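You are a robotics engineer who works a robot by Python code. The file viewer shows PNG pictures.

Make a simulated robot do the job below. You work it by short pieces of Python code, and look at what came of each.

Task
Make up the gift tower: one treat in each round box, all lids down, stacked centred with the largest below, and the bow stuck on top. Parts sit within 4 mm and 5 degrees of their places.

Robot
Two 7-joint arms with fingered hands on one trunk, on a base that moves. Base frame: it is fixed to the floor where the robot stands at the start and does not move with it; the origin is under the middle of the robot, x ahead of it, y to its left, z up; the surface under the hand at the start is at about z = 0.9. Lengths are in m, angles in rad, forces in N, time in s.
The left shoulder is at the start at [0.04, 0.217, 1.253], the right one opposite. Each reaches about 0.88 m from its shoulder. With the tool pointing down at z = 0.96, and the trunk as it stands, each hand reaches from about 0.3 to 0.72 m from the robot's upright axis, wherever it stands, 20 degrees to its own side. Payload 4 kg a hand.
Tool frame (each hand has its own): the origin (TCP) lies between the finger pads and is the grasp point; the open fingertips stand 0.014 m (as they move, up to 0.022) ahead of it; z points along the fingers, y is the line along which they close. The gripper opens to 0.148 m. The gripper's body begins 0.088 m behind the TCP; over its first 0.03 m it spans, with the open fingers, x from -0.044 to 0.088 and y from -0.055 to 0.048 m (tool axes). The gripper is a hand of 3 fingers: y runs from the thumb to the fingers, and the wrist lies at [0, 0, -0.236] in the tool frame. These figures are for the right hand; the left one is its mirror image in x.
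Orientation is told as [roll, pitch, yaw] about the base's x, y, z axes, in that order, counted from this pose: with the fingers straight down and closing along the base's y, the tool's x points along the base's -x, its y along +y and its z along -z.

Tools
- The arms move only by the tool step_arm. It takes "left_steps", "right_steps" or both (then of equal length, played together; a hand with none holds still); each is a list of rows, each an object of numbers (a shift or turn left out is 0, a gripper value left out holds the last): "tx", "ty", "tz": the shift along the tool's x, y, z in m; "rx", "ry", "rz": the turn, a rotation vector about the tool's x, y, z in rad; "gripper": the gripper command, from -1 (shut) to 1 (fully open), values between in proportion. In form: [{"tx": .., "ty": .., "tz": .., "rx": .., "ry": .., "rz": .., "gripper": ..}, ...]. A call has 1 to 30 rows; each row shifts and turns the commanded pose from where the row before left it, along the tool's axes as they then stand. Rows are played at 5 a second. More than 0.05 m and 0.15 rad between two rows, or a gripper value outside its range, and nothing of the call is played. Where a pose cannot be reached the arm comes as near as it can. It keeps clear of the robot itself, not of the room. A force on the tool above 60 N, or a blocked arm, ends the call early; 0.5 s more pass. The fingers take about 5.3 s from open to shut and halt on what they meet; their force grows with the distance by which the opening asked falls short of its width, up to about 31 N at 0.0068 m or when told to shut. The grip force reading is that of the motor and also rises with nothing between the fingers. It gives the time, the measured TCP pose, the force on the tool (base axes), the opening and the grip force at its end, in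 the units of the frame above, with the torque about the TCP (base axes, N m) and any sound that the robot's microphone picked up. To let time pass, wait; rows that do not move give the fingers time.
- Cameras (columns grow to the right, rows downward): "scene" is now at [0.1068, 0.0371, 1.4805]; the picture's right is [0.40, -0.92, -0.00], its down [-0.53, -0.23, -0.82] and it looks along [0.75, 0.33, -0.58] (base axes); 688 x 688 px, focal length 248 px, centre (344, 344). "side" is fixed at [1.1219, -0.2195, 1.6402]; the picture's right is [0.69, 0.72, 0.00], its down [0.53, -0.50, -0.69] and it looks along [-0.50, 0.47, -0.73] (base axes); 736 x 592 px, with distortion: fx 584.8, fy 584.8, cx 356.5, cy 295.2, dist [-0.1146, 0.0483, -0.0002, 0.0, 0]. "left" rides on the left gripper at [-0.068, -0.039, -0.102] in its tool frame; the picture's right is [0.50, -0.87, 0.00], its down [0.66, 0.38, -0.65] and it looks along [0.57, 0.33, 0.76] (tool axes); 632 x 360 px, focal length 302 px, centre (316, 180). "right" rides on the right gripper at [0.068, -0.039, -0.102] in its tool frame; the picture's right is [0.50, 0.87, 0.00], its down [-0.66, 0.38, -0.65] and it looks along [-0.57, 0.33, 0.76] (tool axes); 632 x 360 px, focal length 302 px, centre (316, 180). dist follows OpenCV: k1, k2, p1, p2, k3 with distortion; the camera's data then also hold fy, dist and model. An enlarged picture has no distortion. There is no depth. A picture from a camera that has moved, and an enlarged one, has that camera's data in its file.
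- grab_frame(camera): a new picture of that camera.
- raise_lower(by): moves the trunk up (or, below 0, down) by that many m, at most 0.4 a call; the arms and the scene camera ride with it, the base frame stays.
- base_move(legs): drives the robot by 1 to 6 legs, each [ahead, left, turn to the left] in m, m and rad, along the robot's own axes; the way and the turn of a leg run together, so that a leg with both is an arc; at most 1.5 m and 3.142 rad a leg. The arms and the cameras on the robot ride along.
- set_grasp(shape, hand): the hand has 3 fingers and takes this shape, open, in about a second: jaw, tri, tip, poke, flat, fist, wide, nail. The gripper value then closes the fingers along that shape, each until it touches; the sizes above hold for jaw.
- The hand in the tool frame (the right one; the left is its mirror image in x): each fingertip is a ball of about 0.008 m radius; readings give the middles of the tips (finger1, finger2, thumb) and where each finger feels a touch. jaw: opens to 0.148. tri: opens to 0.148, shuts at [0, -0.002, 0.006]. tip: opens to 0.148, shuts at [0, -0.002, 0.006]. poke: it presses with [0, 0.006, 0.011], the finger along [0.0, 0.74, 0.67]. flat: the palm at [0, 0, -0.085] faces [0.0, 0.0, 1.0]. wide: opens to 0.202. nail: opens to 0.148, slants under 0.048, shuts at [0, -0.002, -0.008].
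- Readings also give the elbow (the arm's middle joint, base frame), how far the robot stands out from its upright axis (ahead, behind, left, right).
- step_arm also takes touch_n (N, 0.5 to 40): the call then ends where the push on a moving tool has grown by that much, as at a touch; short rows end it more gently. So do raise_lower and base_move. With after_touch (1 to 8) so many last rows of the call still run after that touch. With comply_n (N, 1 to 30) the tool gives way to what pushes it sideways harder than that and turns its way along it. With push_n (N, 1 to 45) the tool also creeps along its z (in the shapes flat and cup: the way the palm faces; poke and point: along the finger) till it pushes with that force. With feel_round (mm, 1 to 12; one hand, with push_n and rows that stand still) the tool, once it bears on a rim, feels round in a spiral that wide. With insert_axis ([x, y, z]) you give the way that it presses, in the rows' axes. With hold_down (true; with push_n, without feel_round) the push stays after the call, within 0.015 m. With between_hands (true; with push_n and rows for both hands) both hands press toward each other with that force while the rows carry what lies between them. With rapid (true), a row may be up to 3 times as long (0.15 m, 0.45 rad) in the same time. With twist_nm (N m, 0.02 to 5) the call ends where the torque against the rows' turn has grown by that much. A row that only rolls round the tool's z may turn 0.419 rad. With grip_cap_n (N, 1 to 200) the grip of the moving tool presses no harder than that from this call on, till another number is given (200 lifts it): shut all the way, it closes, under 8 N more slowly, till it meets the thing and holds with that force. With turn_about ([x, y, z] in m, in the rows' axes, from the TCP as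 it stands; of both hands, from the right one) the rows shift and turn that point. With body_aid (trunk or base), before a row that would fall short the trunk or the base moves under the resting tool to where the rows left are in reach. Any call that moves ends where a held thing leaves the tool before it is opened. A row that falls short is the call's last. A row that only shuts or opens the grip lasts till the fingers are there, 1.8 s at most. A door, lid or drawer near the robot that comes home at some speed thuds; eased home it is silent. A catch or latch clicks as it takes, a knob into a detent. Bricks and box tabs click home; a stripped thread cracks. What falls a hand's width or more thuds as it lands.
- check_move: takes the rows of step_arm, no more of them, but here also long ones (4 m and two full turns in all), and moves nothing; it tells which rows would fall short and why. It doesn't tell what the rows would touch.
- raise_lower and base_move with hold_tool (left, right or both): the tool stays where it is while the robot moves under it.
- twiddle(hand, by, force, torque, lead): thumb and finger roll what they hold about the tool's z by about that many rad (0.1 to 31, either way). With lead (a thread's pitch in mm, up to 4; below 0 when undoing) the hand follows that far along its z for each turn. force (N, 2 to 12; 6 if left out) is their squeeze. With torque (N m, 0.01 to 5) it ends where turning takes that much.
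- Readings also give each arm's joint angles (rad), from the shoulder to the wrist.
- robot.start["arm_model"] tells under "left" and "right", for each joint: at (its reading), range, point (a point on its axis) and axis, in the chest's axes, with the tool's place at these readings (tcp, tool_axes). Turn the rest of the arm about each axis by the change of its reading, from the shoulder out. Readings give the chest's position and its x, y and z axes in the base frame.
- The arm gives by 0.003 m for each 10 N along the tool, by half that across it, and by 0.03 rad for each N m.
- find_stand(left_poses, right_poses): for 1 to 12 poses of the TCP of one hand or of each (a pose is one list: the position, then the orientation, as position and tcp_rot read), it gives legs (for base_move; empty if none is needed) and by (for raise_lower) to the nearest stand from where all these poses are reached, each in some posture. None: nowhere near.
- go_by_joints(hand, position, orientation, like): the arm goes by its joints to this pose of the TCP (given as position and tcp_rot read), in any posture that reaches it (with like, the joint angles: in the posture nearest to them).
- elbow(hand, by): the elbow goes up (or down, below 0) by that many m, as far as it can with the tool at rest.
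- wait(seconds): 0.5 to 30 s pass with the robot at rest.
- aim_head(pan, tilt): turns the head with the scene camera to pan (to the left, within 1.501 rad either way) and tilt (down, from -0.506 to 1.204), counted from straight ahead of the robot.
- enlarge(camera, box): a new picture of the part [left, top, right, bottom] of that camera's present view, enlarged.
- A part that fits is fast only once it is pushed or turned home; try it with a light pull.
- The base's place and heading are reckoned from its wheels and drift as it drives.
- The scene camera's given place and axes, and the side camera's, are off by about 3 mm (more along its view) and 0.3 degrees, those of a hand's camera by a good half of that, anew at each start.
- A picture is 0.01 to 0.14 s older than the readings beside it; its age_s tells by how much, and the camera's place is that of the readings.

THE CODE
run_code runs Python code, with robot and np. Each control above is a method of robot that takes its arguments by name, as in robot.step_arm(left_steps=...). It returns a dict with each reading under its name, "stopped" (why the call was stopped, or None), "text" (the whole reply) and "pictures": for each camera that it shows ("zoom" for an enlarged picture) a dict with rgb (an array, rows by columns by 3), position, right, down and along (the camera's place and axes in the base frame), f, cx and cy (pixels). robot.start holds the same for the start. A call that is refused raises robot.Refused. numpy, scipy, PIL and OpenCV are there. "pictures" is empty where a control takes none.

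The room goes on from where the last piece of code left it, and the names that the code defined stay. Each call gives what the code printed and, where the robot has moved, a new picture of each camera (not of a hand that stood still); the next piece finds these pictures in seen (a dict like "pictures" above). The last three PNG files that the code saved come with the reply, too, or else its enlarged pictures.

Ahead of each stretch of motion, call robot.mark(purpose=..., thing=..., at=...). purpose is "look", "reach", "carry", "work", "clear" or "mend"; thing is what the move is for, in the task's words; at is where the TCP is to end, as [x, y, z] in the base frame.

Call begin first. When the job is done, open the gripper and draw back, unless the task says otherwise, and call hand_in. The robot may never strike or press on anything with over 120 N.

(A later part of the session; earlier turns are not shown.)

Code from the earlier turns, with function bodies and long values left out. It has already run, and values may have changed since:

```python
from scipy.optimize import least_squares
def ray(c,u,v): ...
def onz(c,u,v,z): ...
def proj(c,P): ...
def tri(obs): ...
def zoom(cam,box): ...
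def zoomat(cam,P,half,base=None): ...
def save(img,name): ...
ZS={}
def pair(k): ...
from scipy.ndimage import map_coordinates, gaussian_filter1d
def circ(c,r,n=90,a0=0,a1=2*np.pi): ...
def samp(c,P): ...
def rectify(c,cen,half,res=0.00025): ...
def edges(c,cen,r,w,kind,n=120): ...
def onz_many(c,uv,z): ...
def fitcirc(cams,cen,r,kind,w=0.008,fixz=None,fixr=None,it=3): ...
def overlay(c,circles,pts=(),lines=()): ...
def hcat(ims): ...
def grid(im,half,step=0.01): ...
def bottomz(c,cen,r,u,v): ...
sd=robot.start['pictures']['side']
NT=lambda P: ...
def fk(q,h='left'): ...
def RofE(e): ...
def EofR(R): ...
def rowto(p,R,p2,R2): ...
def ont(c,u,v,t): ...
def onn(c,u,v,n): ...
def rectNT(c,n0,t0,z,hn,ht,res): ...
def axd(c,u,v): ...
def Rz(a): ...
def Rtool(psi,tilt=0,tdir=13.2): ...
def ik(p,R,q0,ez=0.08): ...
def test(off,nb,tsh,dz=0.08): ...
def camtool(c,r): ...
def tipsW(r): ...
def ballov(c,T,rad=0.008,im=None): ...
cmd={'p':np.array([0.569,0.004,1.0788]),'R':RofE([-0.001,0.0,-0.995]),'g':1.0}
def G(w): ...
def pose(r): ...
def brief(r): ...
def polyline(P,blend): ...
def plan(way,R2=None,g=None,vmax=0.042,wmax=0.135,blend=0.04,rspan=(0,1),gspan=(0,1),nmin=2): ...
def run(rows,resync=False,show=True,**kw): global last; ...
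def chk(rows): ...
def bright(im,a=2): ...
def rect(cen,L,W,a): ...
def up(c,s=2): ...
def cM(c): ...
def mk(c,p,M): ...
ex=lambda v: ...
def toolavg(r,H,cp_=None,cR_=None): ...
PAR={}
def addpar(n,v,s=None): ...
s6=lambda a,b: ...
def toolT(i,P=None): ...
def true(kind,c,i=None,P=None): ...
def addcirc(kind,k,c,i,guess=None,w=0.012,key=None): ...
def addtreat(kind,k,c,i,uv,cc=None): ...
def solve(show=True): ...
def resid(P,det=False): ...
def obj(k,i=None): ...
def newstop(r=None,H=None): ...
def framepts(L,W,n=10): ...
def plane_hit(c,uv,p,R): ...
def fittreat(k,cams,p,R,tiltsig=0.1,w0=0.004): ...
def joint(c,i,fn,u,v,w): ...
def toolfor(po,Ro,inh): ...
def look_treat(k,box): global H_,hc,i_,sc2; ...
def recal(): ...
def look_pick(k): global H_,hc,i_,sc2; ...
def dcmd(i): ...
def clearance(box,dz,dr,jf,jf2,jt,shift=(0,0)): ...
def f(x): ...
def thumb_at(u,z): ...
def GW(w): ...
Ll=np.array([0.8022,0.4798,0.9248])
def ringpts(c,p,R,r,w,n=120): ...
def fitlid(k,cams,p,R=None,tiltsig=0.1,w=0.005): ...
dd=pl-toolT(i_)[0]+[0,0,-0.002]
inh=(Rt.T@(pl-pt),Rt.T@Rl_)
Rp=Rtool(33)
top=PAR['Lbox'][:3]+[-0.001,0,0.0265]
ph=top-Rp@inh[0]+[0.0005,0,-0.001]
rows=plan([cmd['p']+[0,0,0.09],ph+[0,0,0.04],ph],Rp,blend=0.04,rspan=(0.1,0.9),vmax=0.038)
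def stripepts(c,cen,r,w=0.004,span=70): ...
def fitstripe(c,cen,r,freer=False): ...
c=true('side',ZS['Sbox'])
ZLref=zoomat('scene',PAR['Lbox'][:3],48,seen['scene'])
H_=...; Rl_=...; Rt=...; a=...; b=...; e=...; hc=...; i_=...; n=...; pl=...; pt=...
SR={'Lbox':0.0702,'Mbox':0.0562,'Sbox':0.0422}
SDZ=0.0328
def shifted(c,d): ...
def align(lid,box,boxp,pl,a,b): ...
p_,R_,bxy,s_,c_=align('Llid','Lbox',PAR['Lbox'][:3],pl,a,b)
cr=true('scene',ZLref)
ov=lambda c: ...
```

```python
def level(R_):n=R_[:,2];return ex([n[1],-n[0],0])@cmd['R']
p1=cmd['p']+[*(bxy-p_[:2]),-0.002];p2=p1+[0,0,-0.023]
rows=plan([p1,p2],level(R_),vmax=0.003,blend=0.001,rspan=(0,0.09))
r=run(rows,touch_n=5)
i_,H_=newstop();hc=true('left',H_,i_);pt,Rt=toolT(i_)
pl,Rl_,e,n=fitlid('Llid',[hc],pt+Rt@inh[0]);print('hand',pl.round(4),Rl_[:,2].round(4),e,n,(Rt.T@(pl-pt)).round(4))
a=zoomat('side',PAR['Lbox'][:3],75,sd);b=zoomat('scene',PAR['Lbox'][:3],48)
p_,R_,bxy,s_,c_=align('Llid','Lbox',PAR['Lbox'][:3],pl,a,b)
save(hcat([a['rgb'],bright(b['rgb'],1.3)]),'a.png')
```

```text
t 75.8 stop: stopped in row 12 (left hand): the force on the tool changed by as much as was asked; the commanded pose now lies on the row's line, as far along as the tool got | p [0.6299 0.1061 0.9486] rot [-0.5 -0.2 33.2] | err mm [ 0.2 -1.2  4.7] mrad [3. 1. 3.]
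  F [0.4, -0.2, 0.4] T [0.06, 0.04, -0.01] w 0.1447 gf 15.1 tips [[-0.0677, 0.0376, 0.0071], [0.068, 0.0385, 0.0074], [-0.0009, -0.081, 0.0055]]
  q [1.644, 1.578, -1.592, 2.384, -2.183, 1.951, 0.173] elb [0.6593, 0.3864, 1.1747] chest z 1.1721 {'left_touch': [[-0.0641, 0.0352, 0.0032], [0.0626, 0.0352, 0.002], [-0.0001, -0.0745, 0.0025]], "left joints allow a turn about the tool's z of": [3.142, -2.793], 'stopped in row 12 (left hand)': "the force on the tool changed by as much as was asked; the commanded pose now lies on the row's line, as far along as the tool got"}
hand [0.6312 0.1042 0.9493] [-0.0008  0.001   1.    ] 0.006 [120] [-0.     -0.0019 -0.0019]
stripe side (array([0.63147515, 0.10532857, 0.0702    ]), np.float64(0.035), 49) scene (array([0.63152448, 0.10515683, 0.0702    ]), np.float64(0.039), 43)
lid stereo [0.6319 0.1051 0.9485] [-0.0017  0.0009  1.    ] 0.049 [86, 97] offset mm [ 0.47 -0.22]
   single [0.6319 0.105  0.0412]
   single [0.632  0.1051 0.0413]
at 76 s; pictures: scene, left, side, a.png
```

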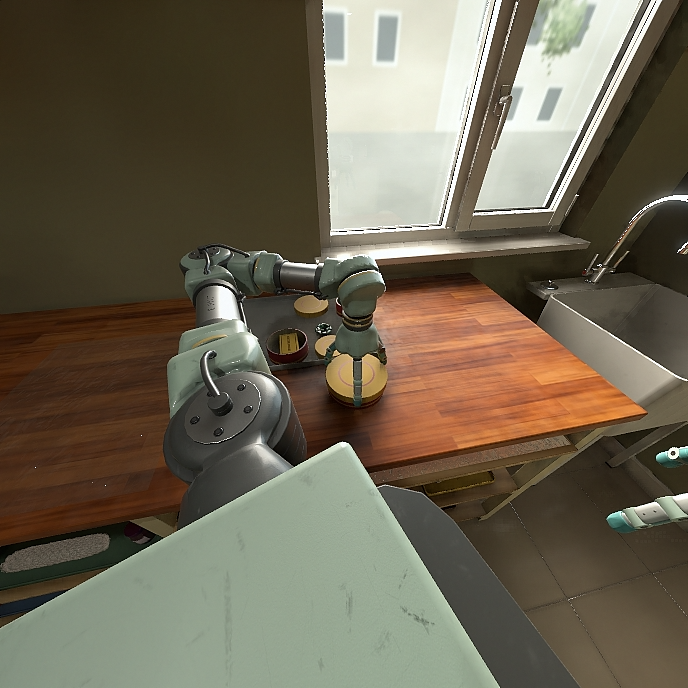

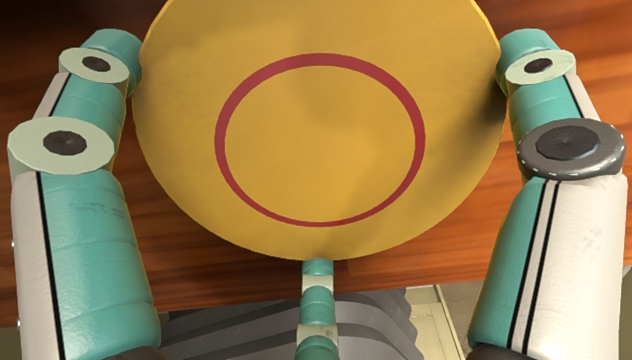

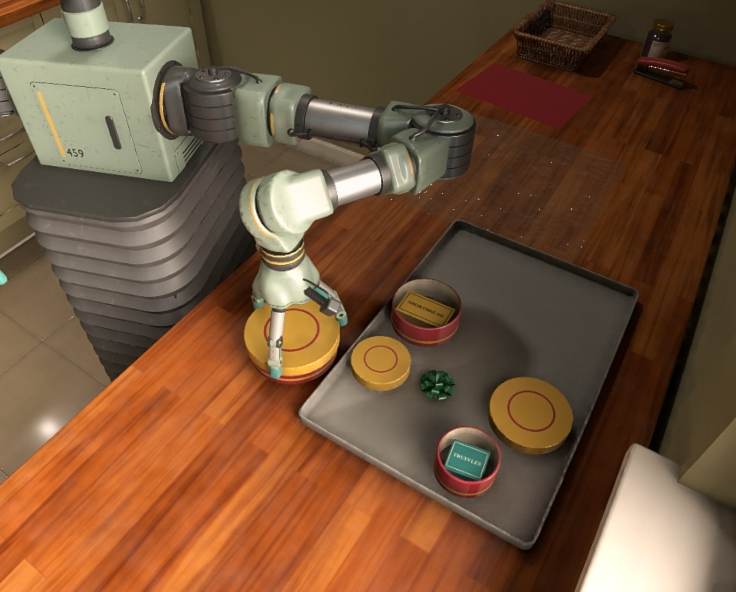

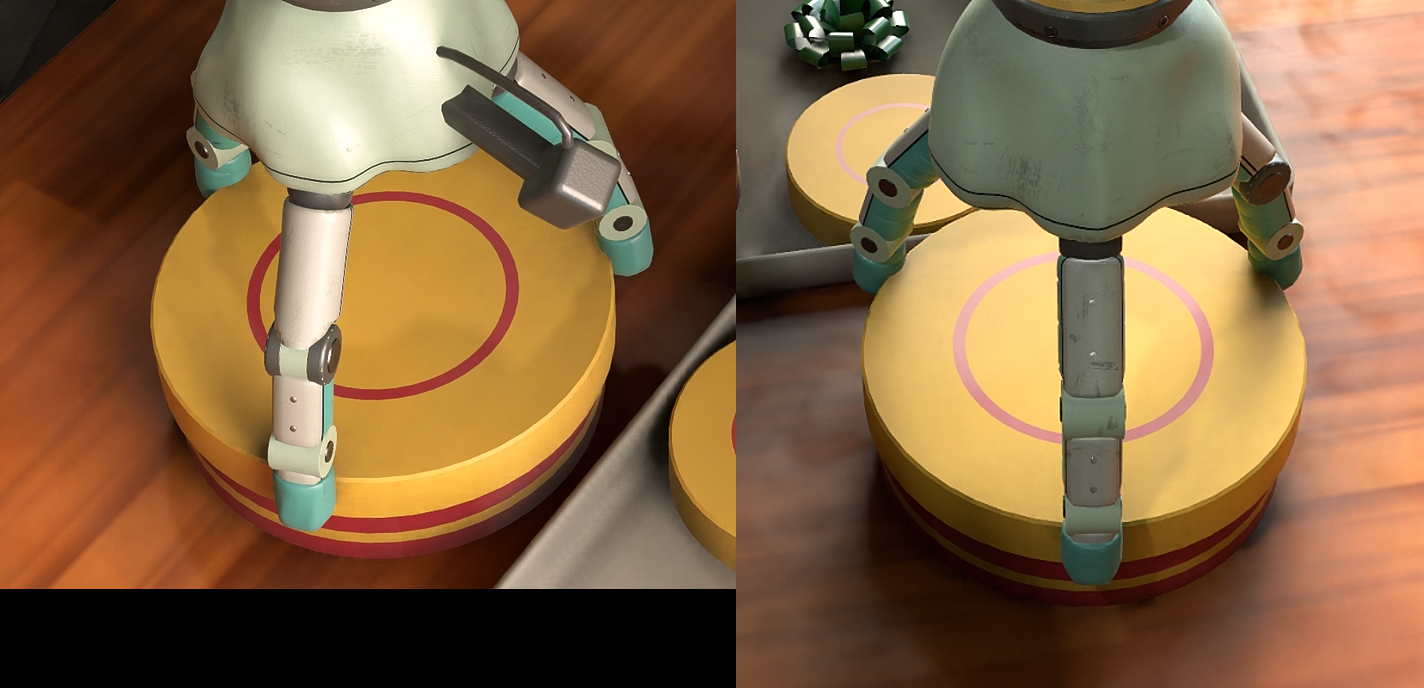

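```python
robot.mark(purpose='work',thing='large lid',at=cmd['p'].tolist())
r=run([{}]*5,push_n=15,resync=True);print(r['text'].split('\n')[0], [l for l in r['text'].split('\n') if 'sound' in l or 'click' in l or 'push' in l])
def lidlook(lid,box,boxp,half=(75,48),name='a.png'):
    global i_,H_,hc,pl,Rl_,a,b,p_,R_,bxy,s_,c_
    i_,H_=newstop();hc=true('left',H_,i_);pt,Rt=toolT(i_)
    pl,Rl_,e,n=fitlid(lid,[hc],pt+Rt@inh[0]);print('hand',pl.round(4),Rl_[:,2].round(4),e,n,'inh',(Rt.T@(pl-pt)).round(4))
    a=zoomat('side',boxp,half[0],sd);b=zoomat('scene',boxp,half[1])
    save(hcat([a['rgb'],bright(b['rgb'],1.3)]),name)
    try:p_,R_,bxy,s_,c_=align(lid,box,boxp,pl,a,b)
    except Exception as e:print('align failed',repr(e))
lidlook('Llid','Lbox',PAR['Lbox'][:3])
```

```text
t 76.9 stop: None | p [0.6301 0.1065 0.9451] rot [-0.8 -0.1 33.1] | err mm [ 0.2  0.4 -3.5] mrad [-2. -1.  2.]
  F [-0.4, 1.4, 13.0] T [0.04, 0.04, -0.01] w 0.1445 gf 15.2 tips [[-0.0677, 0.0376, 0.0071], [0.068, 0.0385, 0.0074], [-0.0009, -0.081, 0.0055]]
  q [1.635, 1.58, -1.593, 2.381, -2.185, 1.939, 0.175] elb [0.6593, 0.3864, 1.1747] chest z 1.1718 {'left_mean force': [1.36, 0.5, 9.89], 'left_touch': [[-0.0643, 0.0343, 0.0015], [0.0632, 0.0351, 0.0008], [-0.0003, -0.0742, -0.0003]], 'right_mean force': [0.01, -0.02, 0.19], "left joints allow a turn about the tool's z of": [3.142, -2.793]}
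t: 76.9 []
hand [0.6314 0.1051 0.9484] [-0.0003  0.001   1.    ] 0.013 [120] inh [-0.0001 -0.0017 -0.0035]
stripe side (array([0.6314144 , 0.10531472, 0.0702    ]), np.float64(0.035), 48) scene (array([0.6313656 , 0.10517495, 0.0702    ]), np.float64(0.033), 41)
lid stereo [0.632  0.1051 0.9484] [-0.0009 -0.0004  1.    ] 0.047 [85, 96] offset mm [ 0.62 -0.25]
   single [0.632  0.105  0.0413]
   single [0.6321 0.1051 0.0413]
at 77 s; pictures: scene, side, a.png
```

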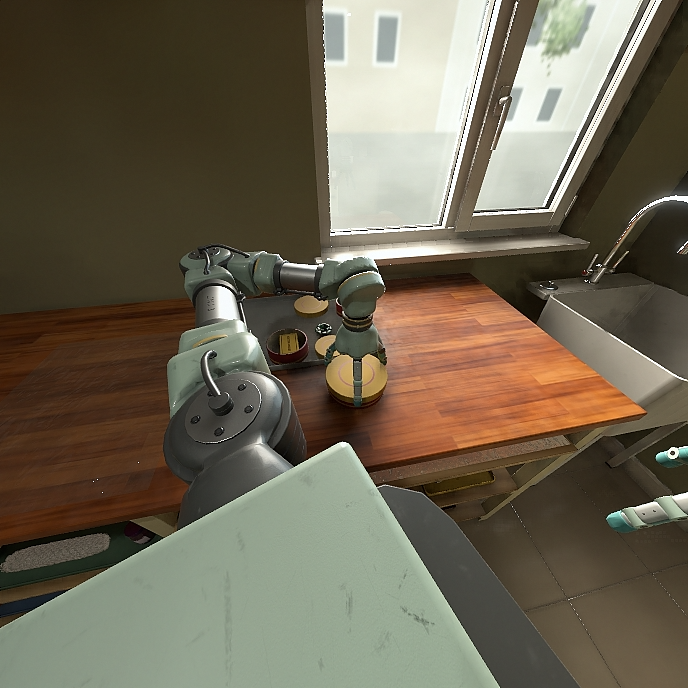

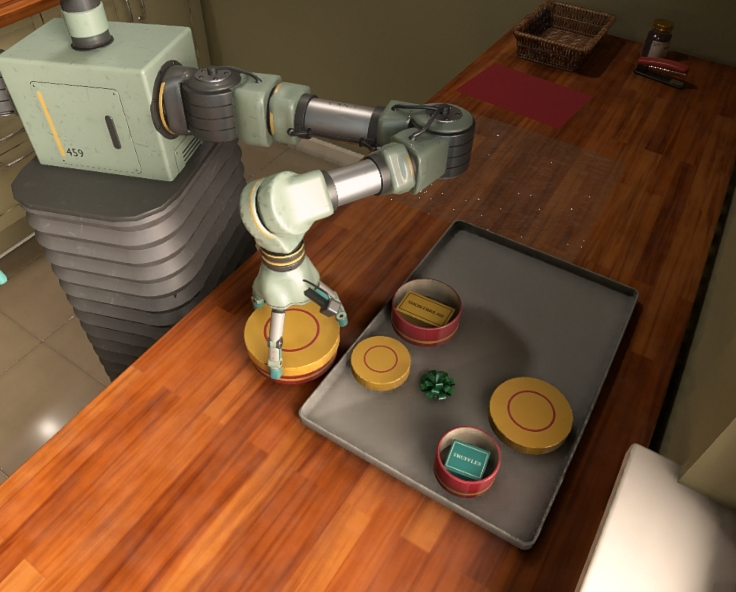

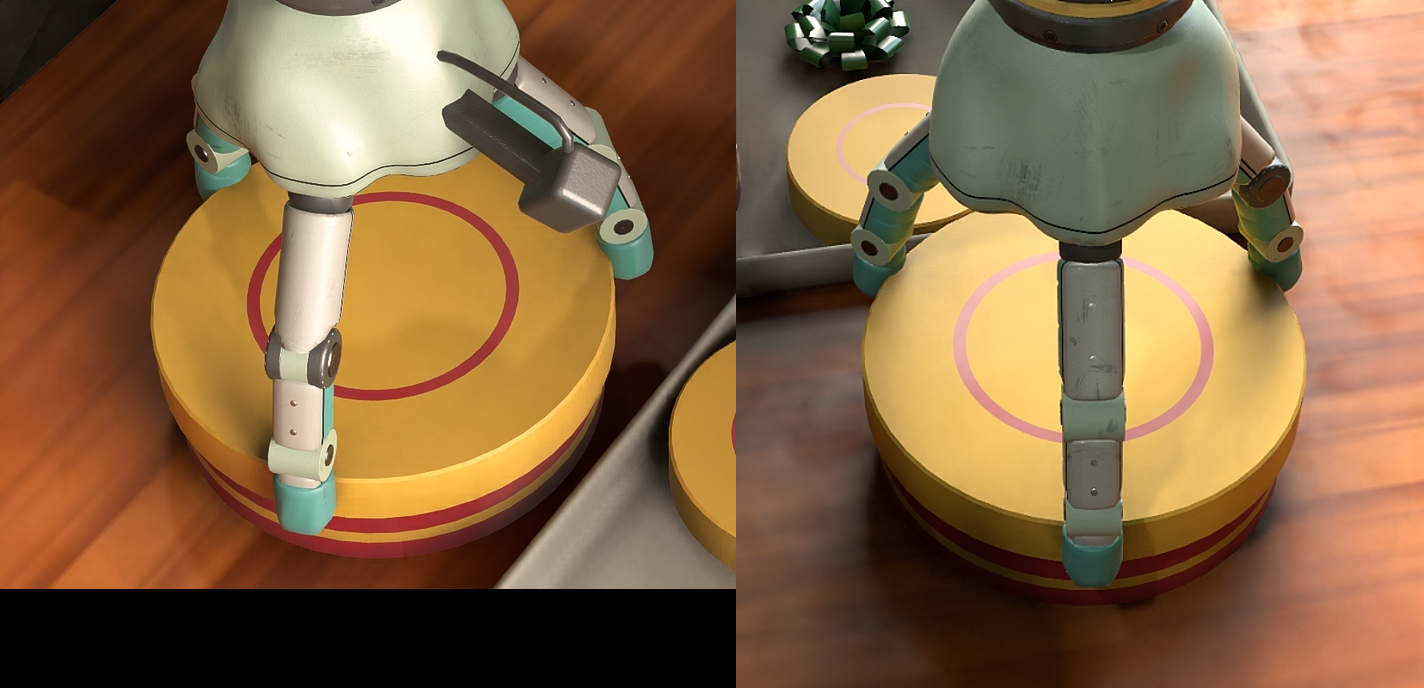

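```python
r=run(plan([cmd['p']+[0,0,0.006]],nmin=2)+[{}]*2,resync=True)
lidlook('Llid','Lbox',PAR['Lbox'][:3])
```

```text
t 78.7 stop: None | p [0.6291 0.1069 0.9472] rot [-0.6 -0.2 33.1] | err mm [-1.   0.4 -3.9] mrad [ 1. -1.  2.]
  F [0.3, -0.6, 0.6] T [-0.06, -0.04, 0.04] w 0.1445 gf 14.5 tips [[-0.0677, 0.0376, 0.0071], [0.0681, 0.0368, 0.0056], [-0.0002, -0.0797, 0.0065]]
  q [1.635, 1.583, -1.588, 2.386, -2.185, 1.946, 0.173] elb [0.6583, 0.387, 1.1739] chest z 1.1733 {'left_mean force': [0.3, -0.23, 1.02], 'left_touch': [[-0.0637, 0.0357, 0.0021], [0.064, 0.0349, 0.0023], [0.0003, -0.0748, 0.0009]], 'right_mean force': [0.24, -0.02, 0.12], "left joints allow a turn about the tool's z of": [3.142, -2.793]}
hand [0.6299 0.1051 0.9487] [-0.0005 -0.0002  1.    ] 0.006 [120] inh [ 0.0001 -0.0018 -0.0025]
stripe side (array([0.63120218, 0.10567709, 0.0702    ]), np.float64(0.046), 48) scene (array([0.63132693, 0.10552465, 0.0702    ]), np.float64(0.038), 40)
lid stereo [0.6314 0.1059 0.9484] [-0.0006 -0.0006  1.    ] 0.048 [86, 97] offset mm [0.24 0.18]
   single [0.6314 0.1058 0.0413]
   single [0.6315 0.1059 0.0413]
at 79 s; pictures: scene, side, a.png
```

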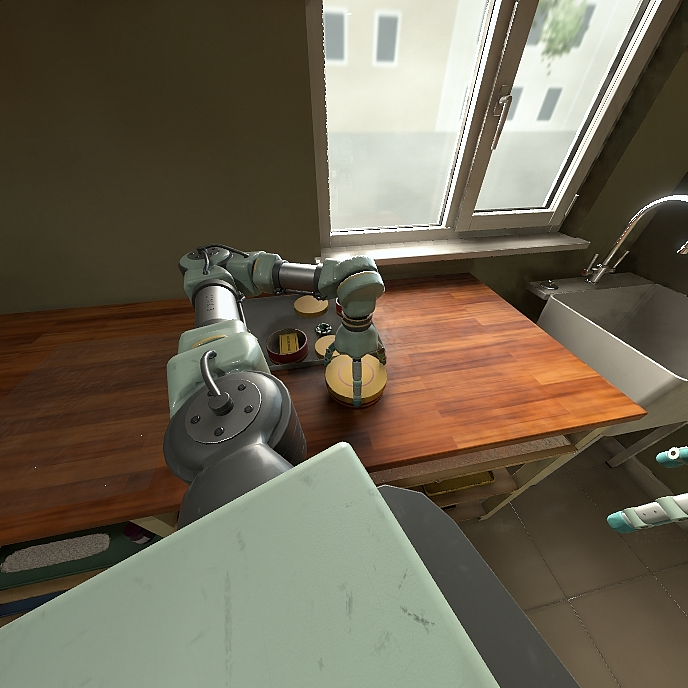

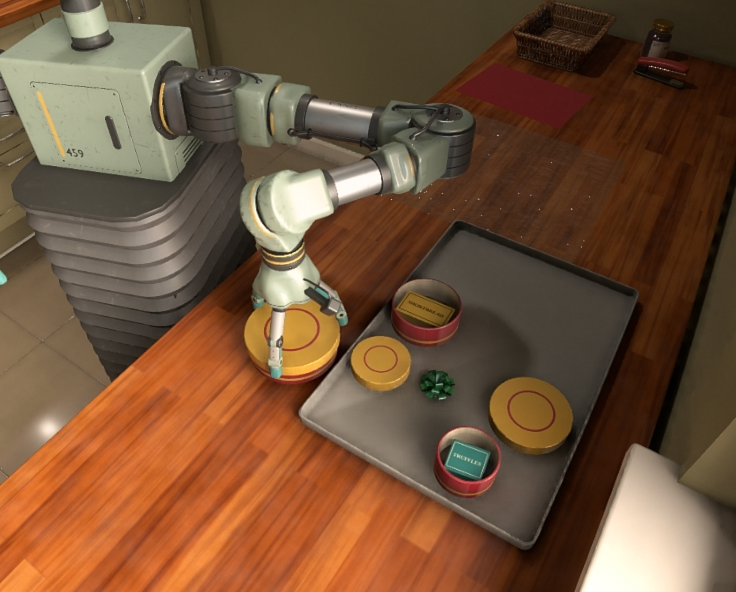

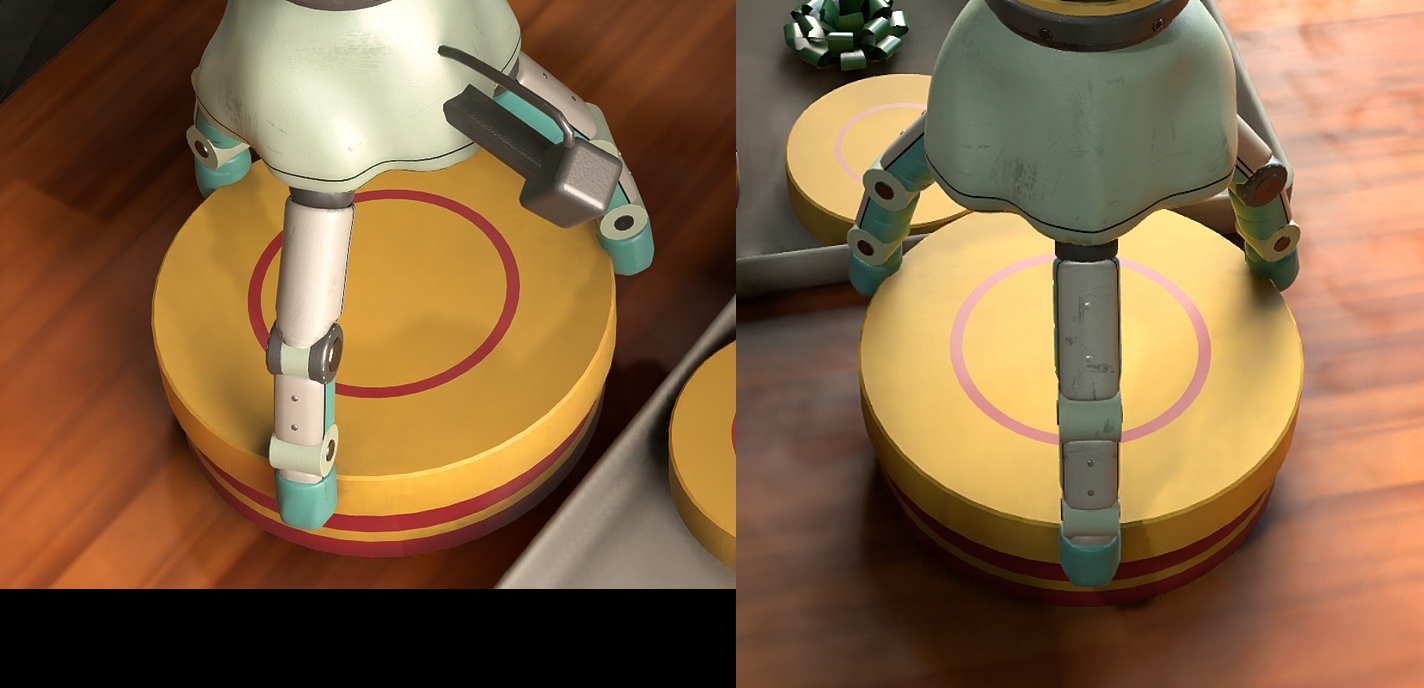

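```python
r=run(plan([cmd['p']+[0,0,0.0045]],nmin=2)+[{}]*2)
lidlook('Llid','Lbox',PAR['Lbox'][:3])
```

```text
t 80.1 stop: None | p [0.6299 0.1081 0.9504] rot [-0.6 -0.1 33.1] | err mm [ 0.8  1.2 -1.3] mrad [1. 1. 2.]
  F [-0.5, -0.4, -0.5] T [0.02, 0.0, -0.02] w 0.1446 gf 15.4 tips [[-0.0677, 0.0376, 0.0071], [0.0684, 0.0382, 0.0061], [-0.0002, -0.0797, 0.0065]]
  q [1.642, 1.585, -1.58, 2.384, -2.182, 1.963, 0.162] elb [0.656, 0.389, 1.1755] chest z 1.1733 {'left_mean force': [-0.13, -0.49, -0.67], 'left_touch': [[-0.064, 0.0349, 0.002], [0.0631, 0.0349, 0.0018], [0.0, -0.0753, 0.0021]], 'right_mean force': [0.07, 0.24, -0.05], "left joints allow a turn about the tool's z of": [3.142, -2.793]}
hand [0.6312 0.106  0.9523] [ 0.0021 -0.0032  1.    ] 0.004 [120] inh [ 0.     -0.0017 -0.0023]
stripe side (array([0.63136448, 0.10612919, 0.0702    ]), np.float64(0.033), 52) scene (array([0.63142551, 0.1059225 , 0.0702    ]), np.float64(0.037), 46)
lid stereo [0.6319 0.1069 0.9518] [ 0.0018 -0.0029  1.    ] 0.047 [86, 97] offset mm [0.52 0.8 ]
   single [0.6319 0.1069 0.0413]
   single [0.6319 0.107  0.0412]
at 80 s; pictures: scene, left, side, a.png
```

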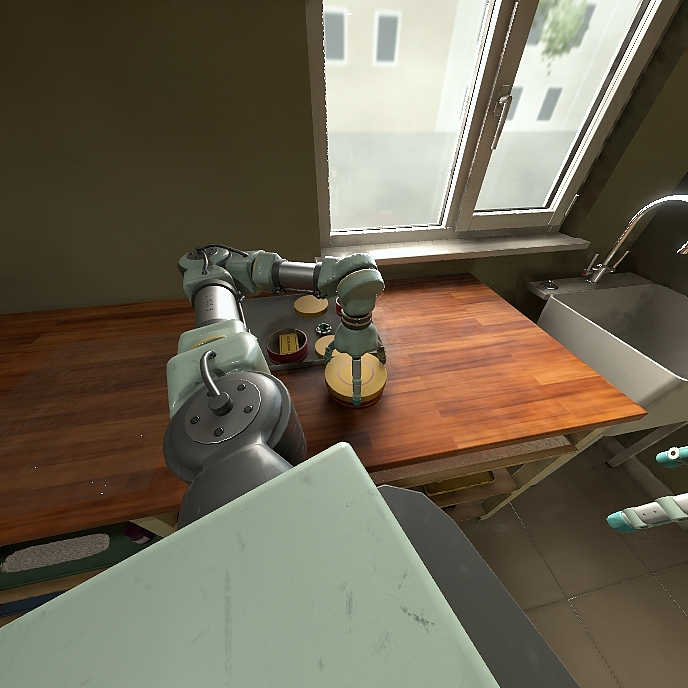

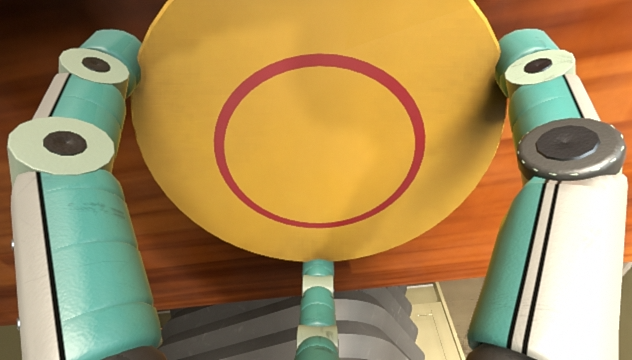

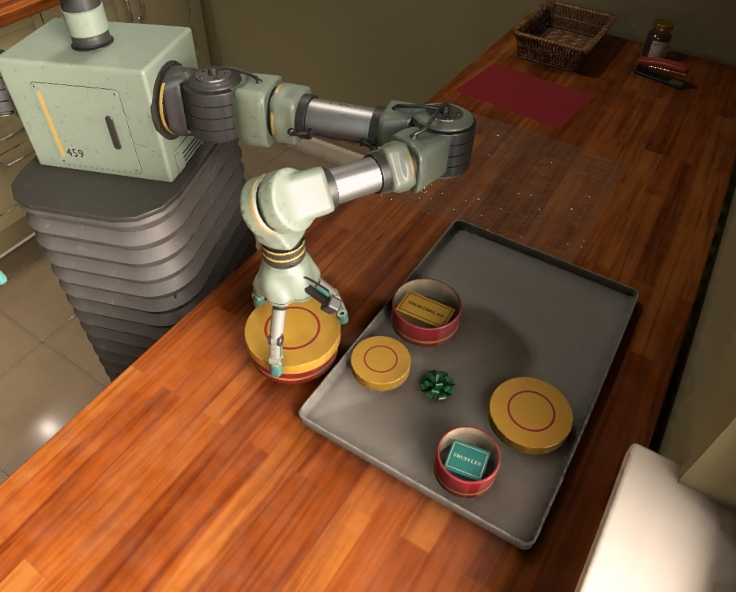

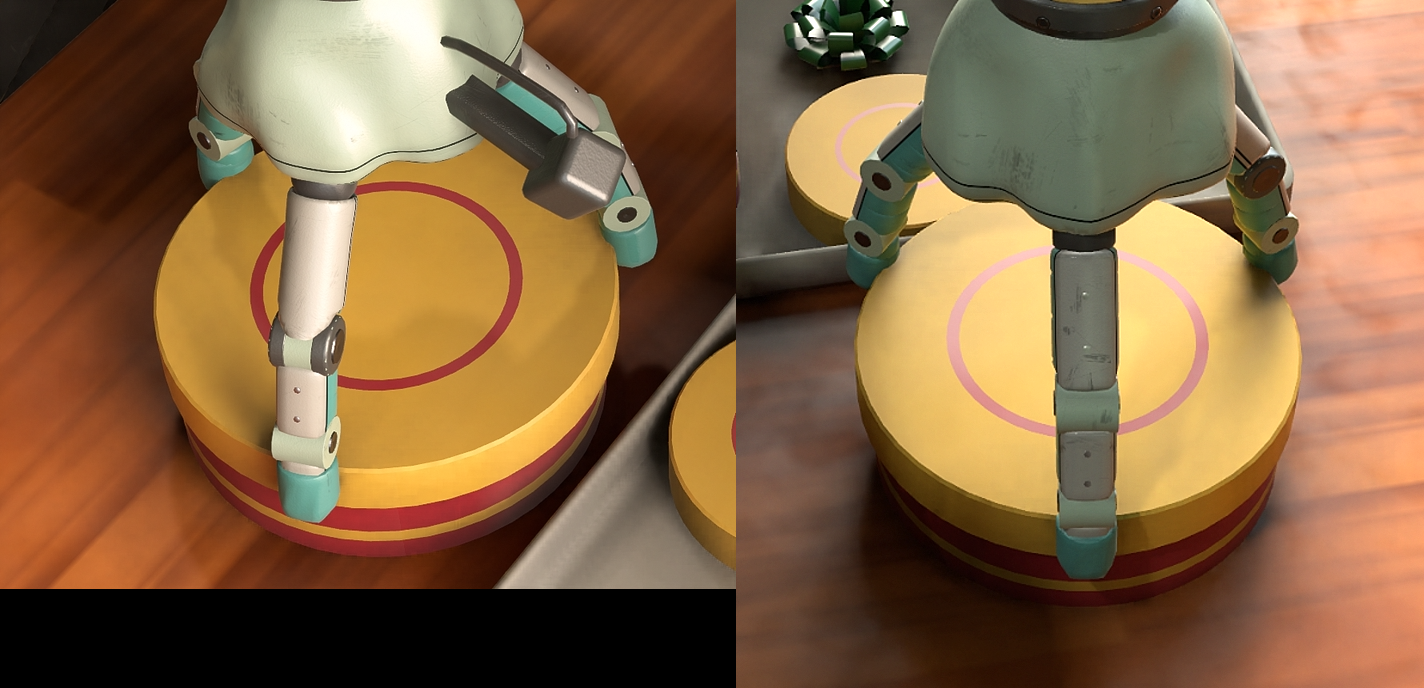

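```python
rows=plan([cmd['p']+[-0.0003,-0.0007,-0.004]],nmin=2)+[{}]*6
r=run(rows,push_n=23,grip_cap_n=22);print([l for l in r['text'].split('\n') if not l.startswith(('left','right','chest','trunk','robot','stands','head'))])
lidlook('Llid','Lbox',PAR['Lbox'][:3])
```

```text
t 81.8 stop: None | p [0.6288 0.1063 0.9431] rot [-1.   0.  33.1] | err mm [ 0.   0.1 -4.6] mrad [-7. -1.  1.]
  F [0.1, 1.9, 22.0] T [-0.09, 0.07, 0.03] w 0.1442 gf 22.2 tips [[-0.0683, 0.0391, 0.0058], [0.0668, 0.0393, 0.0059], [0.0003, -0.0797, 0.0074]]
  q [1.618, 1.583, -1.588, 2.381, -2.185, 1.918, 0.182] elb [0.6595, 0.3884, 1.173] chest z 1.1721 {'left_mean force': [0.45, 1.47, 21.98], 'left_touch': [[-0.0649, 0.0363, 0.0003], [0.0627, 0.0363, 0.0015], [-0.0004, -0.0737, 0.0]], 'right_mean force': [-0.15, -0.05, -0.06], "left joints allow a turn about the tool's z of": [3.142, -2.793]}
['t: 81.8']
hand [0.6302 0.1049 0.9475] [-0.0005 -0.0005  1.    ] 0.002 [120] inh [-0.0003 -0.0009 -0.0047]
stripe side (array([0.63113211, 0.1052089 , 0.0702    ]), np.float64(0.035), 47) scene (array([0.630752  , 0.10513491, 0.0702    ]), np.float64(0.033), 41)
lid stereo [0.6317 0.1055 0.9474] [0. 0. 1.] 0.045 [86, 97] offset mm [0.54 0.26]
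   single [0.6317 0.1054 0.0412]
   single [0.6317 0.1055 0.0412]
at 82 s; pictures: scene, left, side, a.png
```

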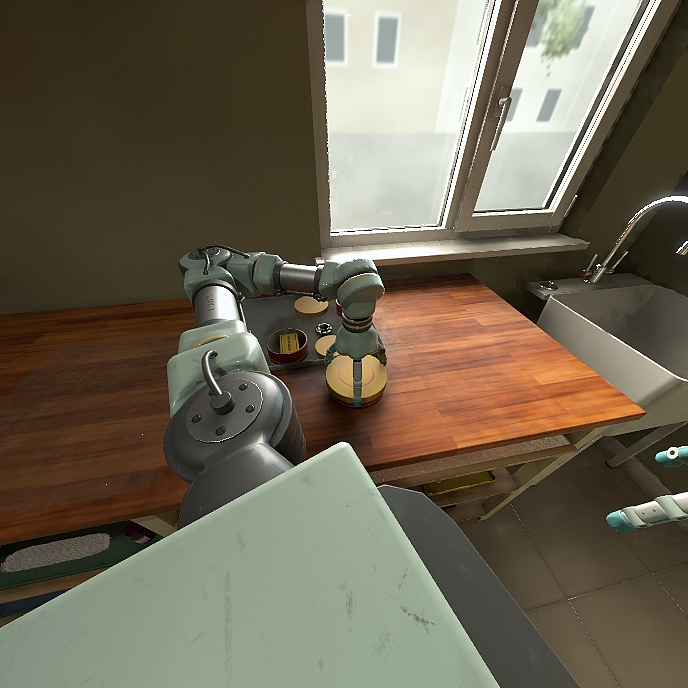

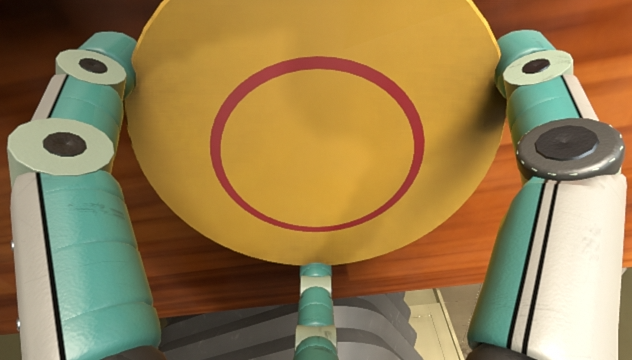

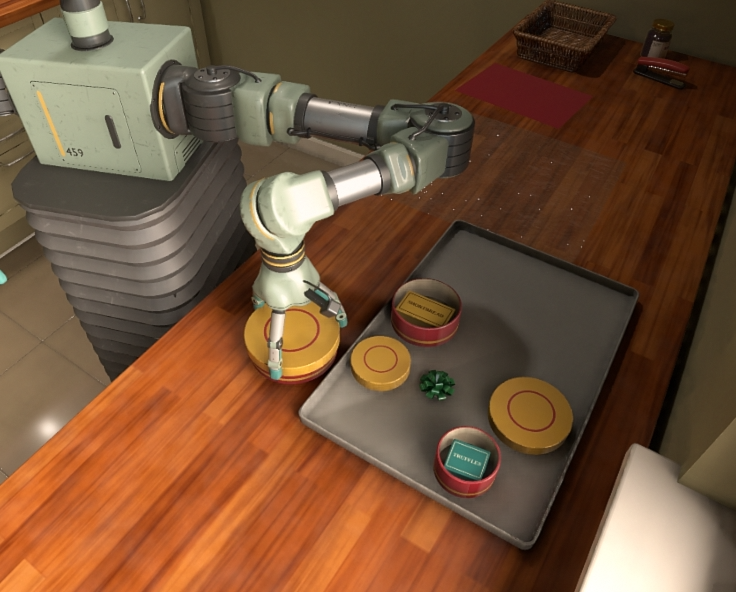

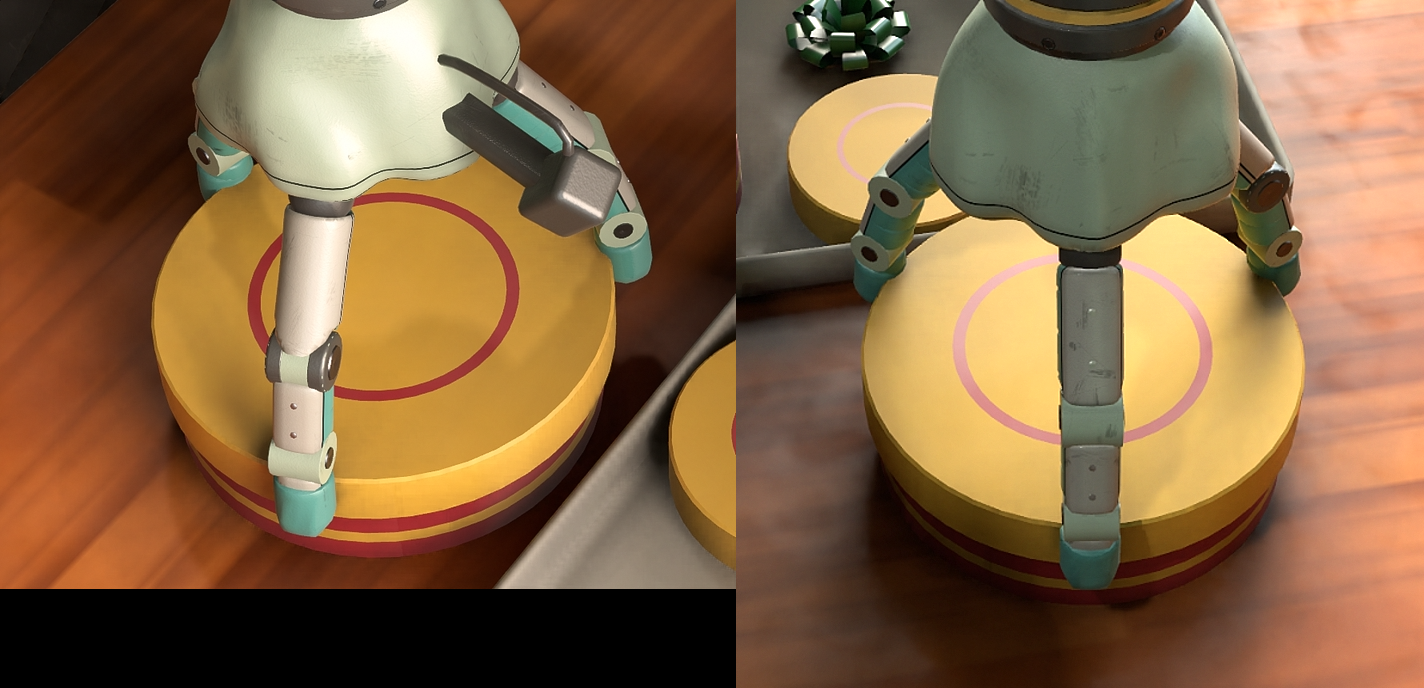

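```python
cmd['p']=np.array([0.6288,0.1063,0.9431-0.0063])
r=run(plan([cmd['p']+[0,0,0.012]],nmin=3)+[{}]*2)
lidlook('Llid','Lbox',PAR['Lbox'][:3])
```

```text
t 82.9 stop: None | p [0.6308 0.1067 0.9468] rot [-0.7 -0.1 33.1] | err mm [ 2.   0.4 -2. ] mrad [-1.  0.  2.]
  F [0.6, -0.3, 0.2] T [-0.06, -0.05, 0.03] w 0.1443 gf 21.8 tips [[-0.068, 0.0382, 0.0075], [0.0666, 0.0381, 0.0062], [0.0003, -0.0797, 0.0074]]
  q [1.623, 1.583, -1.574, 2.386, -2.185, 1.946, 0.171] elb [0.6583, 0.3889, 1.1755] chest z 1.1724 {'left_mean force': [-1.02, -0.54, 0.04], 'left_touch': [[-0.0635, 0.0361, 0.0012], [0.0617, 0.0366, 0.0029], [0.0009, -0.074, 0.0023]], 'right_mean force': [0.17, 0.07, 0.25], "left joints allow a turn about the tool's z of": [3.142, -2.793]}
hand [0.6319 0.1061 0.949 ] [ 0.0045 -0.0077  1.    ] 0.002 [120] inh [-0.0001 -0.0013 -0.003 ]
stripe side (array([0.63142206, 0.1057384 , 0.0702    ]), np.float64(0.034), 49) scene (array([0.63143079, 0.10551901, 0.0702    ]), np.float64(0.034), 40)
lid stereo [0.6322 0.1062 0.9489] [ 0.0033 -0.0071  1.    ] 0.048 [85, 97] offset mm [0.82 0.49]
   single [0.6322 0.1062 0.0414]
   single [0.6323 0.1063 0.0412]
at 83 s; pictures: scene, left, side, a.png
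```

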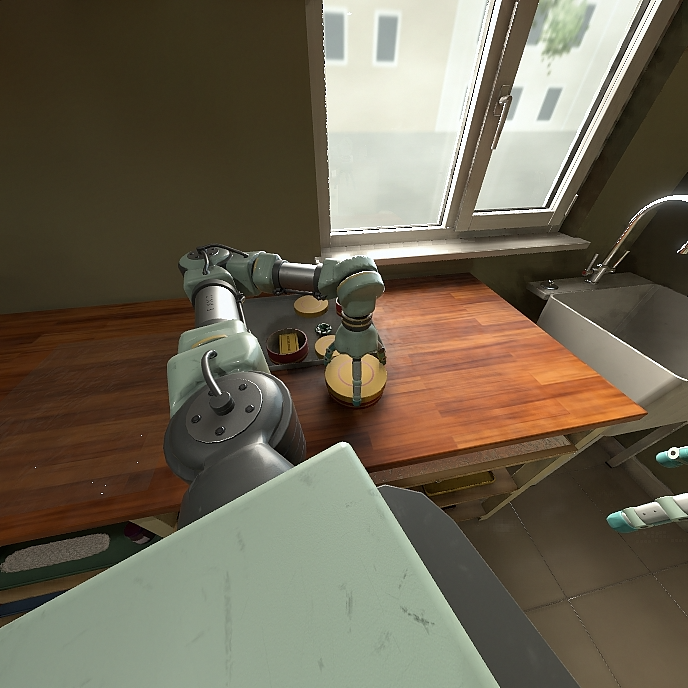

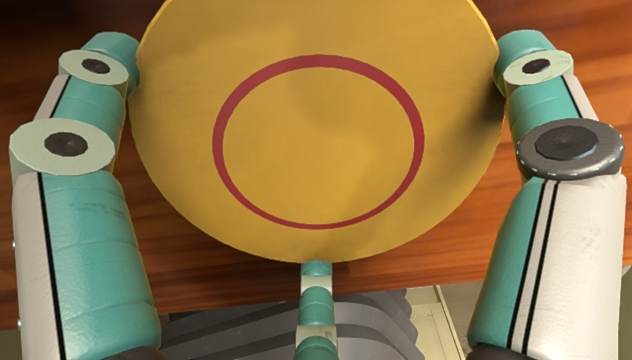

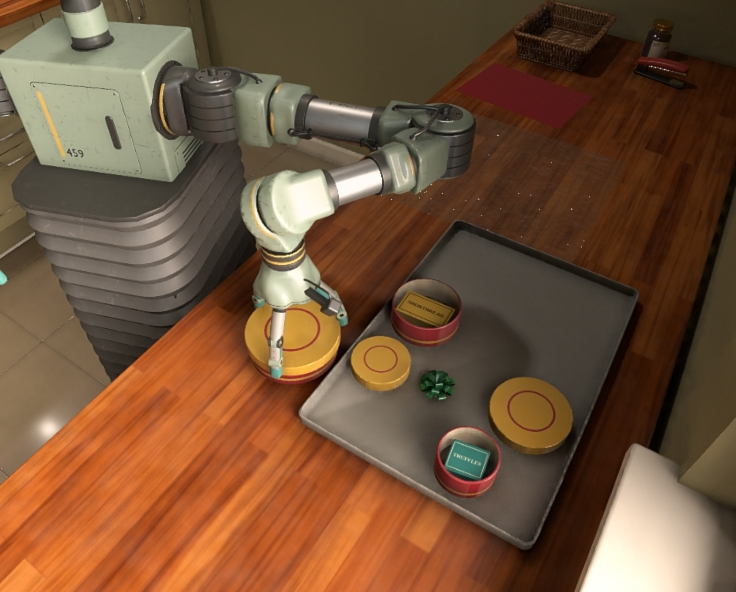

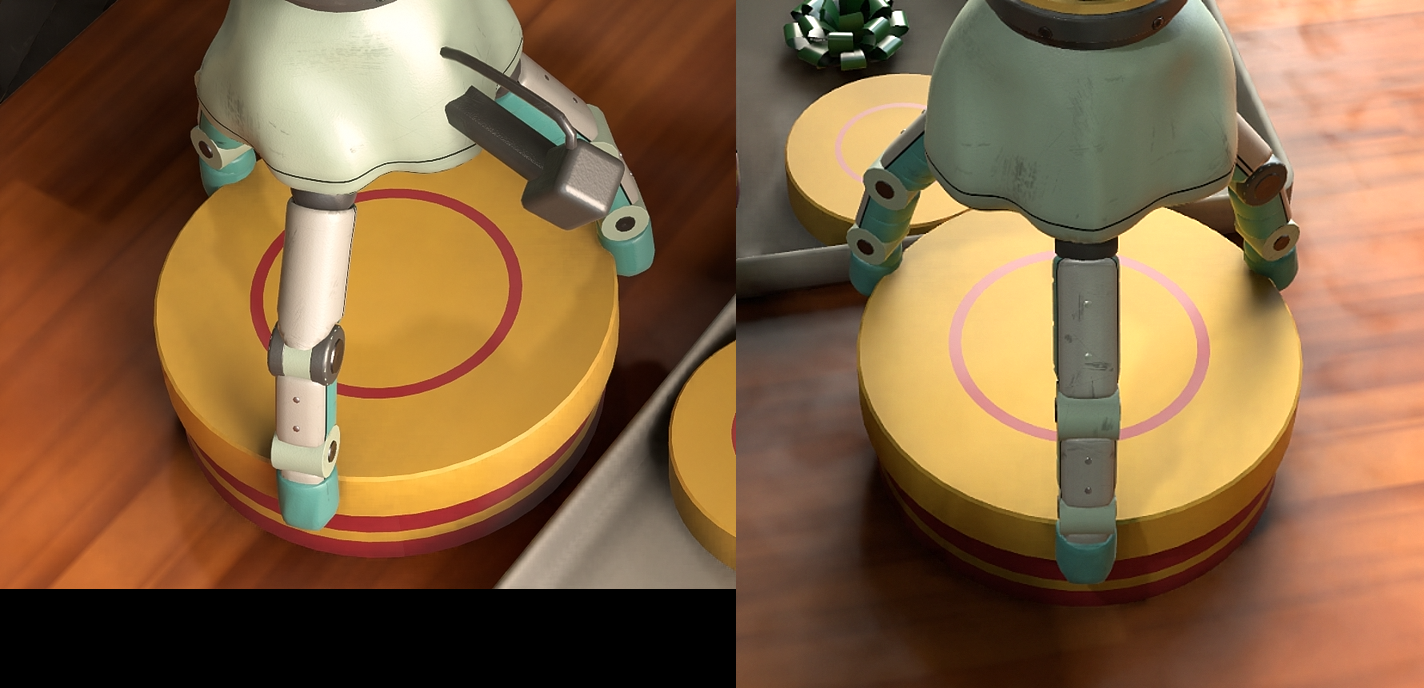

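```python
def extra(r):return [l for l in r['text'].split('\n') if not l.startswith(('left','right','chest','trunk','robot','stands','head','t:'))]
PICS={}
for Fp,n in ((4,5),(14,4),(22,4)):
    r=run([{}]*n,push_n=Fp,show=False);print(Fp,r['left_position'],r['left_wrist_force'],r['left_mean force'],extra(r))
    lidlook('Llid','Lbox',PAR['Lbox'][:3]);PICS[Fp]=(a,b)
```

```text
4 [0.6296, 0.1068, 0.9454] [-0.9, 0.0, 2.9] [-0.01, -0.17, 2.37] []
hand [0.6309 0.1059 0.9485] [-0.0006  0.0011  1.    ] 0.005 [120] inh [-0.0001 -0.0014 -0.0033]
stripe side (array([0.63138902, 0.10579397, 0.0702    ]), np.float64(0.034), 50) scene (array([0.63152922, 0.10564898, 0.0702    ]), np.float64(0.035), 40)
lid stereo [0.6316 0.1064 0.9484] [-0.0005 -0.0007  1.    ] 0.042 [86, 97] offset mm [0.18 0.63]
   single [0.6316 0.1064 0.0413]
   single [0.6316 0.1065 0.0413]
14 [0.6296, 0.1074, 0.9448] [0.6, 0.0, 14.4] [-0.27, 0.35, 9.84] []
hand [0.6309 0.1059 0.9485] [-0.0001  0.001   1.    ] 0.003 [120] inh [-0.0002 -0.0013 -0.004 ]
stripe side (array([0.63136352, 0.10572535, 0.0702    ]), np.float64(0.034), 50) scene (array([0.6313957 , 0.10558273, 0.0702    ]), np.float64(0.056), 42)
lid stereo [0.6316 0.1064 0.9484] [-0.0005 -0.0006  1.    ] 0.048 [85, 97] offset mm [0.19 0.64]
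   single [0.6315 0.1063 0.0412]
   single [0.6316 0.1064 0.0413]
22 [0.6294, 0.1059, 0.9446] [-0.2, 1.0, 20.1] [0.13, 0.69, 17.71] []
hand [0.6299 0.1051 0.9482] [0.0002 0.0008 1.    ] 0.005 [120] inh [-0.0002 -0.0012 -0.0046]
stripe side (array([0.63147164, 0.10545414, 0.0702    ]), np.float64(0.035), 49) scene (array([0.63119685, 0.10548754, 0.0702    ]), np.float64(0.031), 42)
lid stereo [0.6317 0.1059 0.9478] [-0.0008 -0.0005  1.    ] 0.003 [86, 97] offset mm [0.21 0.48]
   single [0.6317 0.1059 0.0412]
   single [0.6317 0.106  0.0413]
at 86 s; pictures: scene, side, a.png
```

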